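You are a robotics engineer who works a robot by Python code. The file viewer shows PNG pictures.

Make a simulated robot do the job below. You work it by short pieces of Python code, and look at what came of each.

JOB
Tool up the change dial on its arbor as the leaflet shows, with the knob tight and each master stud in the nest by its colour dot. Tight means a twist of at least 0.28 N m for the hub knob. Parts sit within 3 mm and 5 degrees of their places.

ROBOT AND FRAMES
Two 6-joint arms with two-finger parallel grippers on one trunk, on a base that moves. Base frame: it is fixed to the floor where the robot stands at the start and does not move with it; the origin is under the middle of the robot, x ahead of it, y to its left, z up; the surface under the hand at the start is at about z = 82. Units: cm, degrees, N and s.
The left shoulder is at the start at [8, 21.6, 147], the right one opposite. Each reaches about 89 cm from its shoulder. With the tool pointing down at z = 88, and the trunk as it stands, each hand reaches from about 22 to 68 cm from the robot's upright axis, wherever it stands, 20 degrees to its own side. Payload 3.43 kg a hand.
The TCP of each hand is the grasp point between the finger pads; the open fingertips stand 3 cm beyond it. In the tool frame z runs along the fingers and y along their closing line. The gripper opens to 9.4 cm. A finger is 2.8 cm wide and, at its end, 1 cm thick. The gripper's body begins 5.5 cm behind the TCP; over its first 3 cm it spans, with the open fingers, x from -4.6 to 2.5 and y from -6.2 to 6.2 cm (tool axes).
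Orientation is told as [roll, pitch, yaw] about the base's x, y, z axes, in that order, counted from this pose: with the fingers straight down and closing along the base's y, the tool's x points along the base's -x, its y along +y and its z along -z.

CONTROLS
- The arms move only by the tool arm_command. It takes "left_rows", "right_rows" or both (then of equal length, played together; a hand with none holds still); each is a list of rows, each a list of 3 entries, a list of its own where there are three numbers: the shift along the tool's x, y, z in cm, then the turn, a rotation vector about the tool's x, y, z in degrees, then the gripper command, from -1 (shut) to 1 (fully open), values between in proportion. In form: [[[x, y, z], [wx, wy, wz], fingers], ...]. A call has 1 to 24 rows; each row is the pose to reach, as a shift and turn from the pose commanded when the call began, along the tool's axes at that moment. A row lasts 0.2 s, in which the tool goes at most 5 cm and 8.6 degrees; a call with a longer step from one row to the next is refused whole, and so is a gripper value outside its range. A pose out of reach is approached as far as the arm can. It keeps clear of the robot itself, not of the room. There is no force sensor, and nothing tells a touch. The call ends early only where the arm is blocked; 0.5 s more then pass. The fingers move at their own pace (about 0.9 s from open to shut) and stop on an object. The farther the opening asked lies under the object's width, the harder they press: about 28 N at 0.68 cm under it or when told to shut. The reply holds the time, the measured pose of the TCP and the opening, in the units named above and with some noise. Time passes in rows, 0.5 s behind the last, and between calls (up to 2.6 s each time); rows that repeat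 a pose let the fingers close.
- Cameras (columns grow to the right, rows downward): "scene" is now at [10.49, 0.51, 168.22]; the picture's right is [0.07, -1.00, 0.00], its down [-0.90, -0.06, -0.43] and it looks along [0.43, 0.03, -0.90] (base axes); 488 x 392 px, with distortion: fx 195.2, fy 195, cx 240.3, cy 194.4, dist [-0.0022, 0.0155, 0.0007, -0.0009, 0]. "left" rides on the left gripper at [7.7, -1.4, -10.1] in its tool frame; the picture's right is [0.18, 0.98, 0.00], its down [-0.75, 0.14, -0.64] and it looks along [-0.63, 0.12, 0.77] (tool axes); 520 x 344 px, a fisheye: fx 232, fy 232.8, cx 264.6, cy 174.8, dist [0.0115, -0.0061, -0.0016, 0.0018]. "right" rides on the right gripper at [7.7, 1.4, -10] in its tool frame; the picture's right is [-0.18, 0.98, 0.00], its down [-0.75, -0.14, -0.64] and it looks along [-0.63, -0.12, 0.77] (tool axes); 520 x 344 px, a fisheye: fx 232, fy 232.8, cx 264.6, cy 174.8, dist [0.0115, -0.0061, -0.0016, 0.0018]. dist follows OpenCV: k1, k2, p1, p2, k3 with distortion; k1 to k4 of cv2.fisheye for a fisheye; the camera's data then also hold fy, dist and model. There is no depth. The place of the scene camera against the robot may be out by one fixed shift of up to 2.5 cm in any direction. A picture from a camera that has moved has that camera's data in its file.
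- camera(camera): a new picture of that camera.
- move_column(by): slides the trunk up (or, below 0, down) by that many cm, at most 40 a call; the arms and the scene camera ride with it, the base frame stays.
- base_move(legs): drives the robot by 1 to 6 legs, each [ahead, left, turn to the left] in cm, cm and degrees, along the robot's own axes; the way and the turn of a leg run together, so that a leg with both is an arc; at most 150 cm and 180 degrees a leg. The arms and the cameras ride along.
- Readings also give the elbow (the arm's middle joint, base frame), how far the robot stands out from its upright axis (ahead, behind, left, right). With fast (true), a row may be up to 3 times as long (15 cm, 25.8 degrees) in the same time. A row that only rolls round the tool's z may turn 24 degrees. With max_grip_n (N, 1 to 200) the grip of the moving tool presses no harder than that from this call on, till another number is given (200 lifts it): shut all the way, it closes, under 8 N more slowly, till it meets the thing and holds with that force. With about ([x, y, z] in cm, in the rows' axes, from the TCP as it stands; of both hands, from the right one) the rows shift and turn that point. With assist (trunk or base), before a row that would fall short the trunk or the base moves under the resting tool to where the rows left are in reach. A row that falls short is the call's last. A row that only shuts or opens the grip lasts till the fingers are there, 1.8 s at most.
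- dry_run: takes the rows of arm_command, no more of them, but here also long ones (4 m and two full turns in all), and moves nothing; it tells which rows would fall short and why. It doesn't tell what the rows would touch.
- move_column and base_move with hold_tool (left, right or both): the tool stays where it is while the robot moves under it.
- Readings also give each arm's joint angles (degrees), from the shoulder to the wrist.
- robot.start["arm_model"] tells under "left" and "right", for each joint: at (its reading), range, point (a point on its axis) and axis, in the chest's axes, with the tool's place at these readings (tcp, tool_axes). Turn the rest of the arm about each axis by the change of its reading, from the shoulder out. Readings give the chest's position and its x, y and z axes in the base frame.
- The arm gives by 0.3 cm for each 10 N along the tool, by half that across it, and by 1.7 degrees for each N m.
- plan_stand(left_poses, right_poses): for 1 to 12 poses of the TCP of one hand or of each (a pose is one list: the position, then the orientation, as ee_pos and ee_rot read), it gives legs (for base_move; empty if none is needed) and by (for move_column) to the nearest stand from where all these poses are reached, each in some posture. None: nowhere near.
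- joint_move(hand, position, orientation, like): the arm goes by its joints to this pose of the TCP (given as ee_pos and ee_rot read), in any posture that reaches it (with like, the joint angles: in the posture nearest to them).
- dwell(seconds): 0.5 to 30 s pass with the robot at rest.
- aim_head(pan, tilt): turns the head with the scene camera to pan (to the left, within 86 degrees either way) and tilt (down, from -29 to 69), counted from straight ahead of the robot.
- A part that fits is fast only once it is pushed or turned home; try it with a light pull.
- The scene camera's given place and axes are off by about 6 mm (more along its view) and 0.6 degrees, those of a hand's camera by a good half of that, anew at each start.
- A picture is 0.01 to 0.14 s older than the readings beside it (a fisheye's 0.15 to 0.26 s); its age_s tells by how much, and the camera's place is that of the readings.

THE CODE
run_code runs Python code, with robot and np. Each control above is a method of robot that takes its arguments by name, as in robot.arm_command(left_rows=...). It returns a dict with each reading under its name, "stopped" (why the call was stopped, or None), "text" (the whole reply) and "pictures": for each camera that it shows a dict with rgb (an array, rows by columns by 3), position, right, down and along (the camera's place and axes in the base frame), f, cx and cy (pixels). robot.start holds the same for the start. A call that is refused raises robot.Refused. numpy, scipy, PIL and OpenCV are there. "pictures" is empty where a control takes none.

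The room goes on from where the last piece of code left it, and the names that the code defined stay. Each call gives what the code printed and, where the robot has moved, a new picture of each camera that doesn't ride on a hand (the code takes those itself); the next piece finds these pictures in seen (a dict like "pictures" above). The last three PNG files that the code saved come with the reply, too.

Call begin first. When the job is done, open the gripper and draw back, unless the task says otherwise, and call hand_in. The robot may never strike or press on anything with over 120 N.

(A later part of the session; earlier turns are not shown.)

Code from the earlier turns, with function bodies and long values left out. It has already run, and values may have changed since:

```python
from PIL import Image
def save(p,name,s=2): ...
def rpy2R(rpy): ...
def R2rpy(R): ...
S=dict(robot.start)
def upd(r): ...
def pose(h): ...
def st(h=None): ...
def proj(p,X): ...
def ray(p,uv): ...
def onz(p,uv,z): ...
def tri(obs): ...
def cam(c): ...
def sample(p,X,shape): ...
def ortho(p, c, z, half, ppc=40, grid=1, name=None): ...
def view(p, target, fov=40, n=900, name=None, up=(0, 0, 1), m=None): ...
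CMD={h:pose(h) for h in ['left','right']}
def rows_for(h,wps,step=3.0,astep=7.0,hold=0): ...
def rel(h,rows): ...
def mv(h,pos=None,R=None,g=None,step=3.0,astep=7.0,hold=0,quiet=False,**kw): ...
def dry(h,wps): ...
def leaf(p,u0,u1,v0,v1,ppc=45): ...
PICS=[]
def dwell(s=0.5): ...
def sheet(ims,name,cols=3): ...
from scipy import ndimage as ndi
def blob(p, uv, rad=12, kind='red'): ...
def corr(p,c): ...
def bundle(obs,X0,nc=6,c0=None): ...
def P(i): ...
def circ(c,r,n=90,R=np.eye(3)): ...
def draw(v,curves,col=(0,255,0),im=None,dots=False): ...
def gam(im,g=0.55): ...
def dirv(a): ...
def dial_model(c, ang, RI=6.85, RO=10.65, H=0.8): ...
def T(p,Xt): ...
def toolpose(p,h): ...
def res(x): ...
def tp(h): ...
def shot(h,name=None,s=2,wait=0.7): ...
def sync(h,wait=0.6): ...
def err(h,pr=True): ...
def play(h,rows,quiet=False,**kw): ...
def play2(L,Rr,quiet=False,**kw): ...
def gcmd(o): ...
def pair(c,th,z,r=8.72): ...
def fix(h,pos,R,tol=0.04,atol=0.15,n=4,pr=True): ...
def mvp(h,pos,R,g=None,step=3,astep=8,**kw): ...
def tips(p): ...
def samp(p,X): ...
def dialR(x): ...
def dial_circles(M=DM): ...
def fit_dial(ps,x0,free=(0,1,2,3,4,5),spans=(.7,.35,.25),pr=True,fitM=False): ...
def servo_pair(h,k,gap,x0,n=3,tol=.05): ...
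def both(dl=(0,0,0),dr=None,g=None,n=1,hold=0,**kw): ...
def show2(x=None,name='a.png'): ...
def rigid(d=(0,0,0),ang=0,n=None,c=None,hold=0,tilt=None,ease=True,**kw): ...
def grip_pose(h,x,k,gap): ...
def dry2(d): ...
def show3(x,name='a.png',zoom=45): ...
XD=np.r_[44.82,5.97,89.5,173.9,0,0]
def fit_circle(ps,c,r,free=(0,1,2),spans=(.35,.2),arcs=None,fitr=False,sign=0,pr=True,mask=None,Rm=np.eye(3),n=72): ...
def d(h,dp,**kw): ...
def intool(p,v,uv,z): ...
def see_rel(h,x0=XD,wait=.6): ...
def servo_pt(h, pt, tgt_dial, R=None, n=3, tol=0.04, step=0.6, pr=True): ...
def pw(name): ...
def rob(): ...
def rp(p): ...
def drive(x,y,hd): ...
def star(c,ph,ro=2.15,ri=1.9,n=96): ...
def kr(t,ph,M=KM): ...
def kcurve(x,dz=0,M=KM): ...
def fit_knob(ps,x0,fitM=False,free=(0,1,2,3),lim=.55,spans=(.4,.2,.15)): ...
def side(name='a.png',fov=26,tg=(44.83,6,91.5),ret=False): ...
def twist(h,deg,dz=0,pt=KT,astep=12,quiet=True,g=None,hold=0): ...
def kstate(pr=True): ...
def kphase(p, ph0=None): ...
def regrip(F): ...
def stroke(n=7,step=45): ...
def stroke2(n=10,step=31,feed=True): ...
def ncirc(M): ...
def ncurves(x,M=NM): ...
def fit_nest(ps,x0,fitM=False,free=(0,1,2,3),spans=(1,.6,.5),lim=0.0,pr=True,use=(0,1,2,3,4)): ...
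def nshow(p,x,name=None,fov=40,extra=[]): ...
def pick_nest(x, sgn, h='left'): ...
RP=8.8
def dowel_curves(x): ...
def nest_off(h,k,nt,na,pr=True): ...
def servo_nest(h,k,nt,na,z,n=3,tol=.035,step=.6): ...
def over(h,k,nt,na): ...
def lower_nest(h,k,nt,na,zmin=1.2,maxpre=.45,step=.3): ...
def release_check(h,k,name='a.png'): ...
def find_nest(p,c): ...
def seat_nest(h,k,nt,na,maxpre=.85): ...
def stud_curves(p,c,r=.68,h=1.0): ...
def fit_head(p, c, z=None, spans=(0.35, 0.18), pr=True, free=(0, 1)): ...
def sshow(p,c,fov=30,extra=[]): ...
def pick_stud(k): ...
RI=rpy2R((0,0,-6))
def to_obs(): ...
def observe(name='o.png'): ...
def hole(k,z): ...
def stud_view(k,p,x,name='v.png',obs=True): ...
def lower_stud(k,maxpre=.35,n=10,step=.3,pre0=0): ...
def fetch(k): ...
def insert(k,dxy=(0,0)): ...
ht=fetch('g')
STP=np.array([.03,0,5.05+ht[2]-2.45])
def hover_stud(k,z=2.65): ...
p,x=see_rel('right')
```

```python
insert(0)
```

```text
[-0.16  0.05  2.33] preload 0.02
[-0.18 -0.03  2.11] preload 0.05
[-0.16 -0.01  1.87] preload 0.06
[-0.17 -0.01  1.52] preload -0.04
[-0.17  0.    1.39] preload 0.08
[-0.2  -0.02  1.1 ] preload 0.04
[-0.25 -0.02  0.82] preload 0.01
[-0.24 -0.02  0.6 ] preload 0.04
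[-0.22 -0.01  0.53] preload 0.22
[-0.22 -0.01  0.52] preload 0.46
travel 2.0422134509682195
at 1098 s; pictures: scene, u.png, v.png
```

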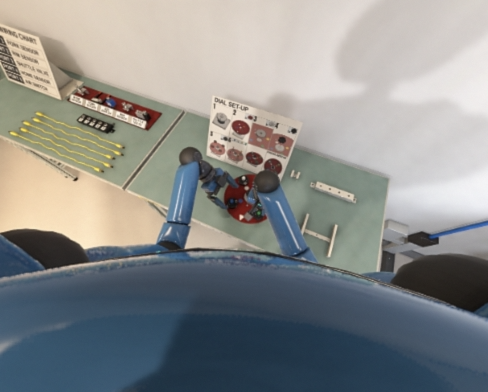

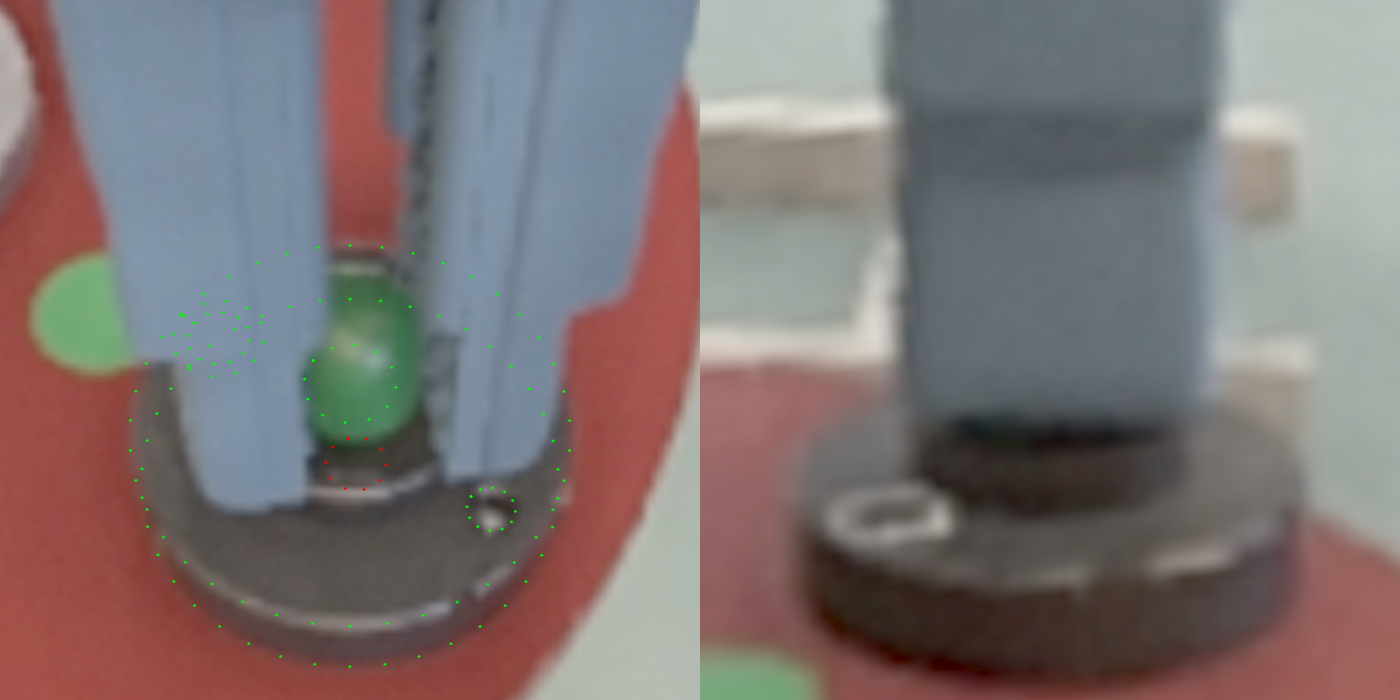

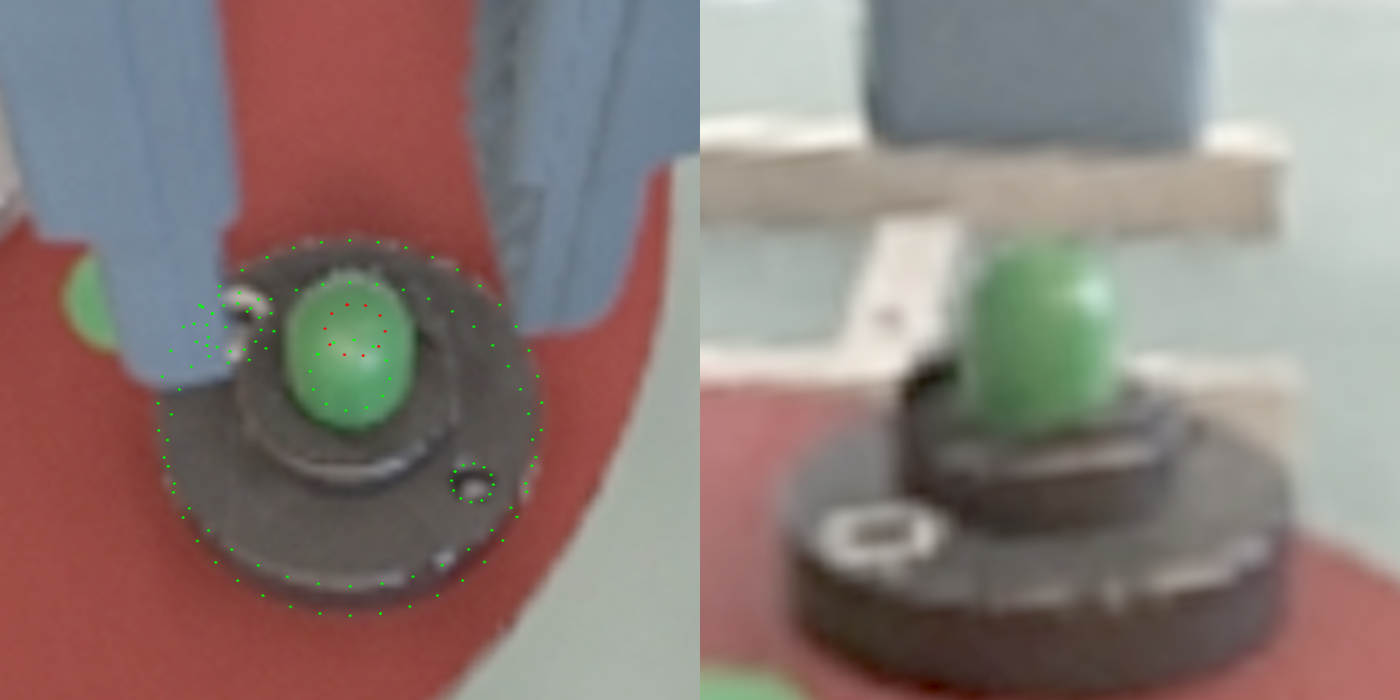

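```python
d('right',(0,0,2),quiet=True);sync('left')
mv('left',(42,28,102),(0,-30,-70),astep=8);mv('left',(38,38,104),(0,-20,10),astep=8)
ins=[]
for pos,rr in [((42,4,100),(0,0,-6)),((50,6,101),(0,0,-6)),((46,9,101),(0,0,85)),((45,-2,99),(0,-30,85)),((45,-12,92),(0,-38,85))]:
    mv('right',pos,rr,g=1,astep=8);ins.append(shot('right')['id'])
xs=[fit_dial([P(i)],XD,(0,1,2,3)) for i in ins[:4]]
ortho(P(ins[1]),xs[1][:2],90.6,13.5,36,0,'i1.png')
def kabs(p,x):
    c=x[:3]+[0,0,.8+2.95];t=np.arange(0,360,3.);vd=c-p['position'];vd[2]=0;vd/=np.linalg.norm(vd);dd=np.stack([dirv(a) for a in t]);near=(dd@vd<-.5);dd=dd[near];tt=t[near];u=np.linspace(1.6,2.6,41)
    col,uv=samp(p,c+[0,0,-1.4]+dd[:,None,:]*u[None,:,None]);g=ndi.gaussian_filter1d(col.sum(2),1.5,axis=1,order=1);r=u[np.argmax(g,1)]
    A=np.c_[np.ones(len(tt)),np.cos(np.radians(tt)),np.sin(np.radians(tt)),np.cos(7*np.radians(tt)),np.sin(7*np.radians(tt))];s=np.linalg.lstsq(A,r,rcond=None)[0]
    return (np.degrees(np.arctan2(s[4],s[3]))/7-(x[3]-173.9)+25)%(360/7)-25,np.hypot(s[3],s[4])
old=[i for i in range(255,268) if PICS[i]['h']=='left'][-2:]
ims=[]
for i in old+ins[:3]:
    p=P(i);x=fit_dial([p],XD,(0,1,2,3),pr=False);print(i,np.round(kabs(p,x),2));ims.append(gam(ortho(p,x[:2],x[2]+3.75,3.2,60,0),.55))
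sheet(ims,'i2.png',5)
v=view(P(ins[4]),(44.8,6,90.5),fov=75,n=1500,m=600);Image.fromarray(gam(v['rgb'],.7)).save('i3.png')
```

```text
left tcp [ 41.85  27.73 102.05] [ -0.39 -29.91 -70.05] err [-0.15 -0.27  0.05] rerr [-0.03  0.34 -0.24] open 9.36
left tcp [ 37.95  37.62 103.92] [  0.12 -19.78   9.55] err [-0.05 -0.38 -0.08] rerr [ 0.07  0.24 -0.41] open 9.36
right tcp [41.87  4.16 99.88] [-0.28  0.22 -6.02] err [-0.13  0.16 -0.12] rerr [-0.25  0.25 -0.02] open 9.39
right tcp [ 49.86   5.94 101.16] [-0.24  0.32 -5.86] err [-0.14 -0.06  0.16] rerr [-0.2   0.35  0.14] open 9.39
right tcp [ 46.07   9.08 101.01] [-0.06  0.32 85.46] err [0.07 0.08 0.01] rerr [-0.33 -0.04  0.46] open 9.39
right tcp [44.95 -2.06 99.05] [  0.07 -29.74  84.85] err [-0.05 -0.06  0.05] rerr [-0.25  0.09 -0.11] open 9.39
right tcp [ 45.3  -11.95  92.02] [ -0.25 -37.9   85.49] err [0.3  0.05 0.02] rerr [-0.11 -0.19  0.34] open 9.39
dial [ 44.84   6.08  89.37 173.75   0.     0.  ] n [36 36 25 36 86] med res 0.012 
dial [ 44.86   6.08  89.5  173.86   0.     0.  ] n [36 36 36 27 71] med res 0.006 
dial [ 44.79   6.08  89.58 173.74   0.     0.  ] n [36 36 36 36 71] med res 0.007 
dial [ 44.79   6.04  89.45 173.79   0.     0.  ] n [31 32 35 35 40] med res 0.011 
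265 [0.44 0.14]
266 [0.27 0.13]
481 [-0.59  0.15]
482 [-0.09  0.15]
483 [0.63 0.12]
at 1116 s; pictures: scene, i1.png, i2.png, i3.png
```

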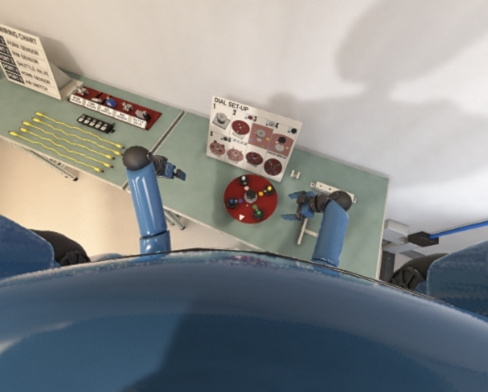

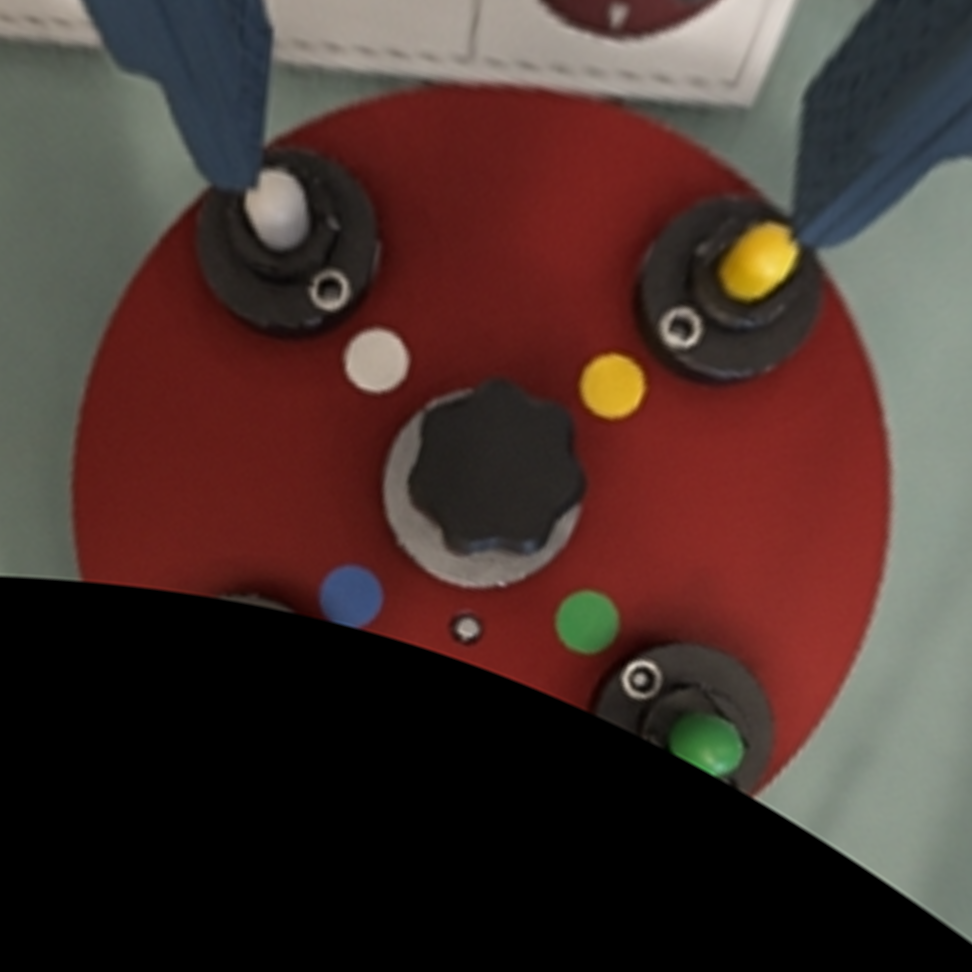

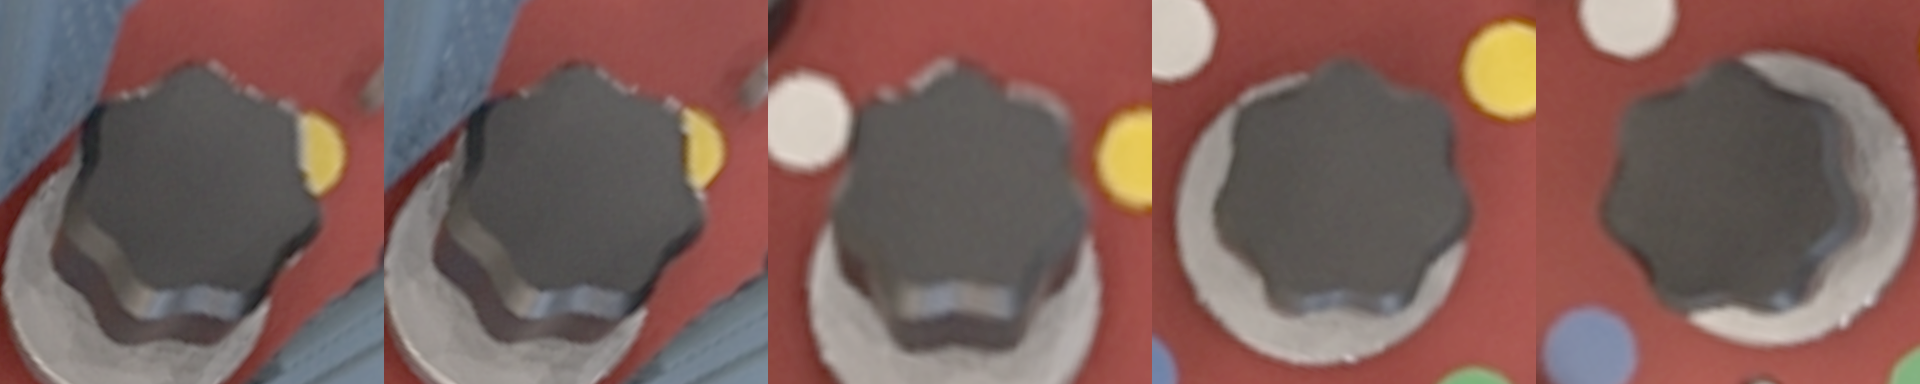

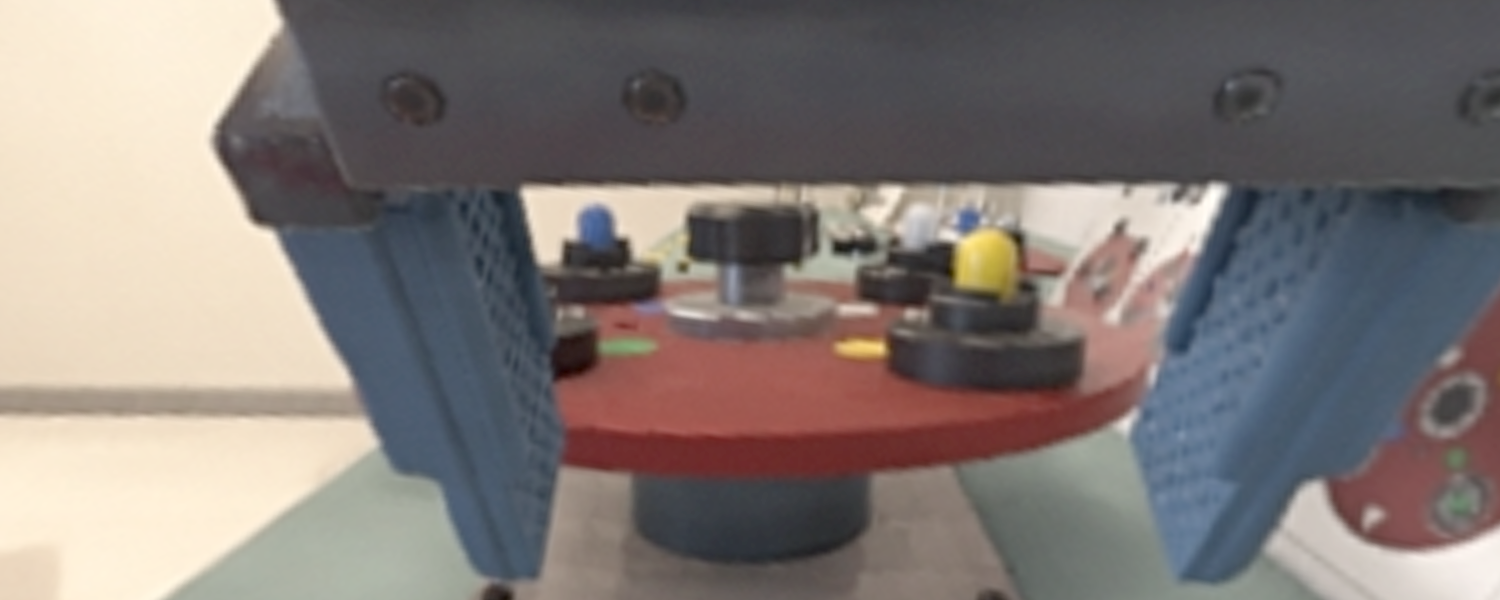

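```python
more=[]
for pos,rr in [((39,-11,93),(0,-38,85)),((50,-11,93),(0,-38,85))]:
    mv('right',pos,rr,step=2);more.append(shot('right')['id'])
names=['green','yellow','white','blue'];ims=[]
for k,i in ((0,more[0]),(1,more[1]),(2,ins[3]),(3,ins[3])):
    p=P(i);x=fit_dial([p],XD,(0,1,2,3),pr=False);th=x[3]+45+90*k;c=x[:3]+RP*dirv(th)
    hc=fit_head(p,c+[0,0,2.8],free=(0,2),pr=False);print(names[k],'dial',x[:4],'dome centre off',hc-c)
    dist=np.linalg.norm(p['position']-c);v=view(p,c+[0,0,1.6],fov=np.degrees(7.5/dist),n=600);v['rgb']=gam(v['rgb'],.6)
    ims.append(draw(v,[circ(c,2.49),circ(c+[0,0,1.17],2.49)]+stud_curves(p,c+[0,0,2.8],.7,.85),dots=True))
sheet(ims,'j.png',2)
```

```text
right tcp [ 39.15 -10.98  92.92] [ -0.15 -37.79  85.35] err [ 0.15  0.02 -0.08] rerr [-0.22 -0.1   0.26] open 9.39
right tcp [ 50.12 -10.79  93.2 ] [ -0.07 -37.74  85.33] err [0.12 0.21 0.2 ] rerr [-0.27 -0.04  0.28] open 9.39
green dial [ 44.84   6.24  89.49 173.94] dome centre off [-0.03  0.    2.78]
yellow dial [ 44.83   6.07  89.58 174.36] dome centre off [0.   0.   2.88]
white dial [ 44.79   6.04  89.45 173.79] dome centre off [-0.02  0.    2.85]
blue dial [ 44.79   6.04  89.45 173.79] dome centre off [-0.01  0.    2.92]
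at 1121 s; pictures: scene, j.png
```

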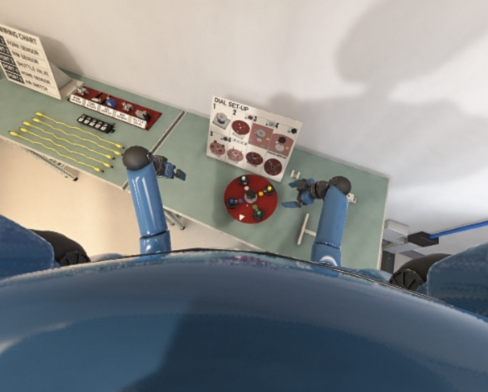

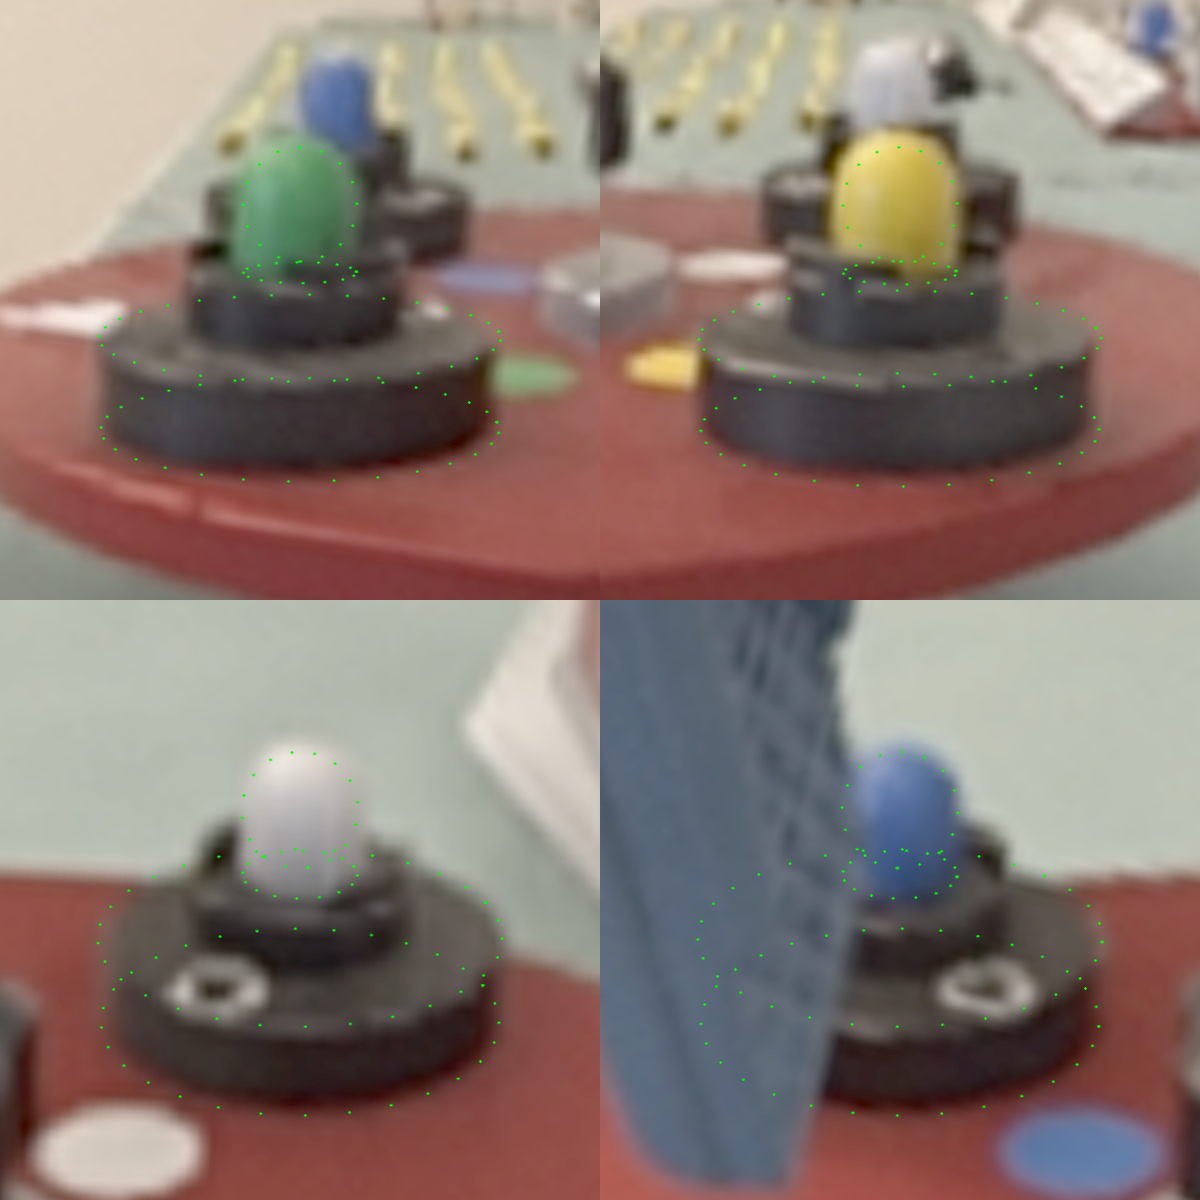

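```python
mv('right',(48,-20,101),(0,-25,60),g=1,astep=8);mv('right',(48,-30,106),(0,-25,10),astep=8)
dwell(2);st()
ps=cam('scene');Image.fromarray(view(ps,(55,8,84),fov=70,n=1200,m=800)['rgb']).save('f1.png')
```

```text
right tcp [ 48.08 -19.74 101.  ] [ -0.04 -24.75  59.99] err [ 0.08  0.26 -0.  ] rerr [-0.24  0.09 -0.03] open 9.39
right tcp [ 48.34 -29.75 106.  ] [  0.05 -24.9    9.9 ] err [ 0.34  0.25 -0.  ] rerr [ 0.02  0.1  -0.08] open 9.39
left [ 38.08  37.73 104.01] [  0.1 -19.9   9.5] open 9.36 q [15.2, 0.1, 0.0, 119.6, 6.8, -100.9, -17.8] t 1126.0
right [ 48.31 -29.82 105.93] [  0.  -24.9  10.2] open 9.39 q [34.5, -6.7, 0.0, 129.3, 12.2, -100.4, -25.4] t 1126.0
at 1126 s; pictures: scene, f1.png
```

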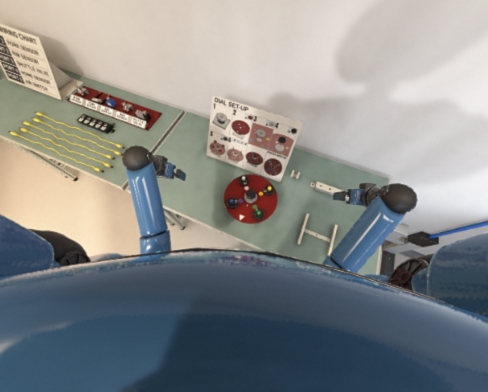

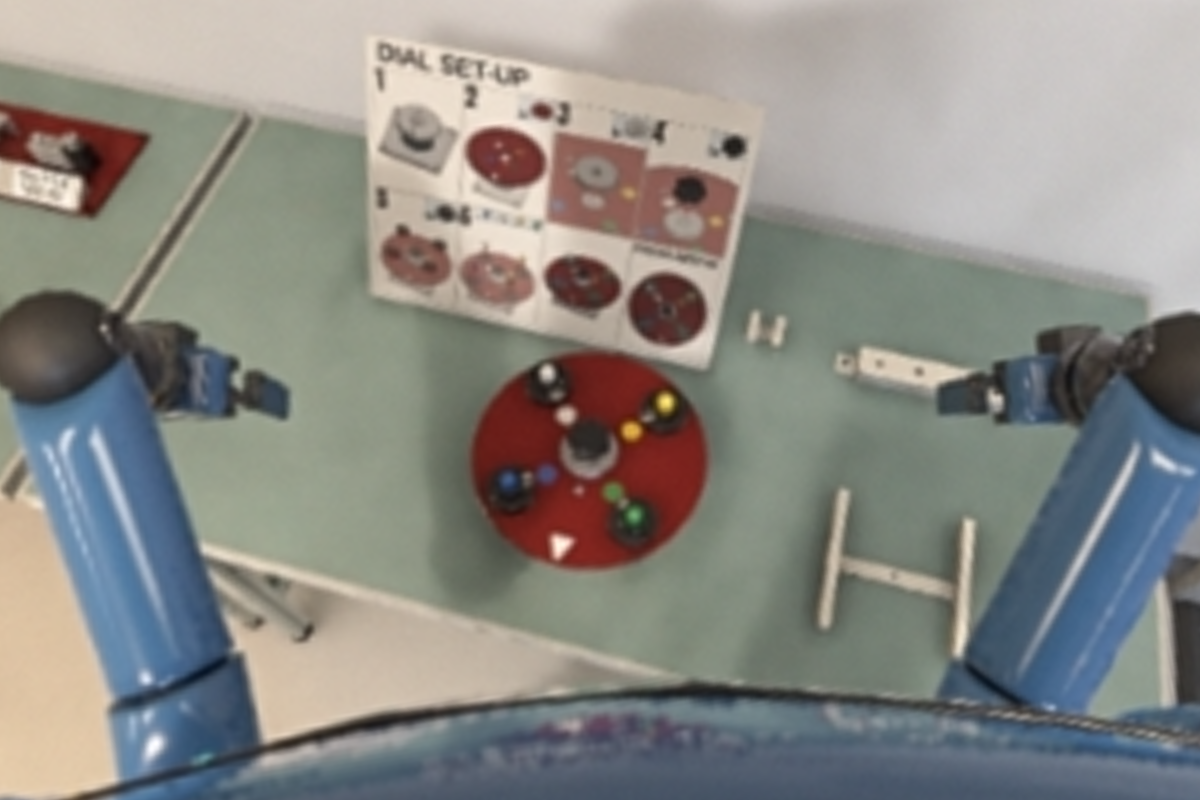

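Request:
hand_in()

```text
Handed in.
```

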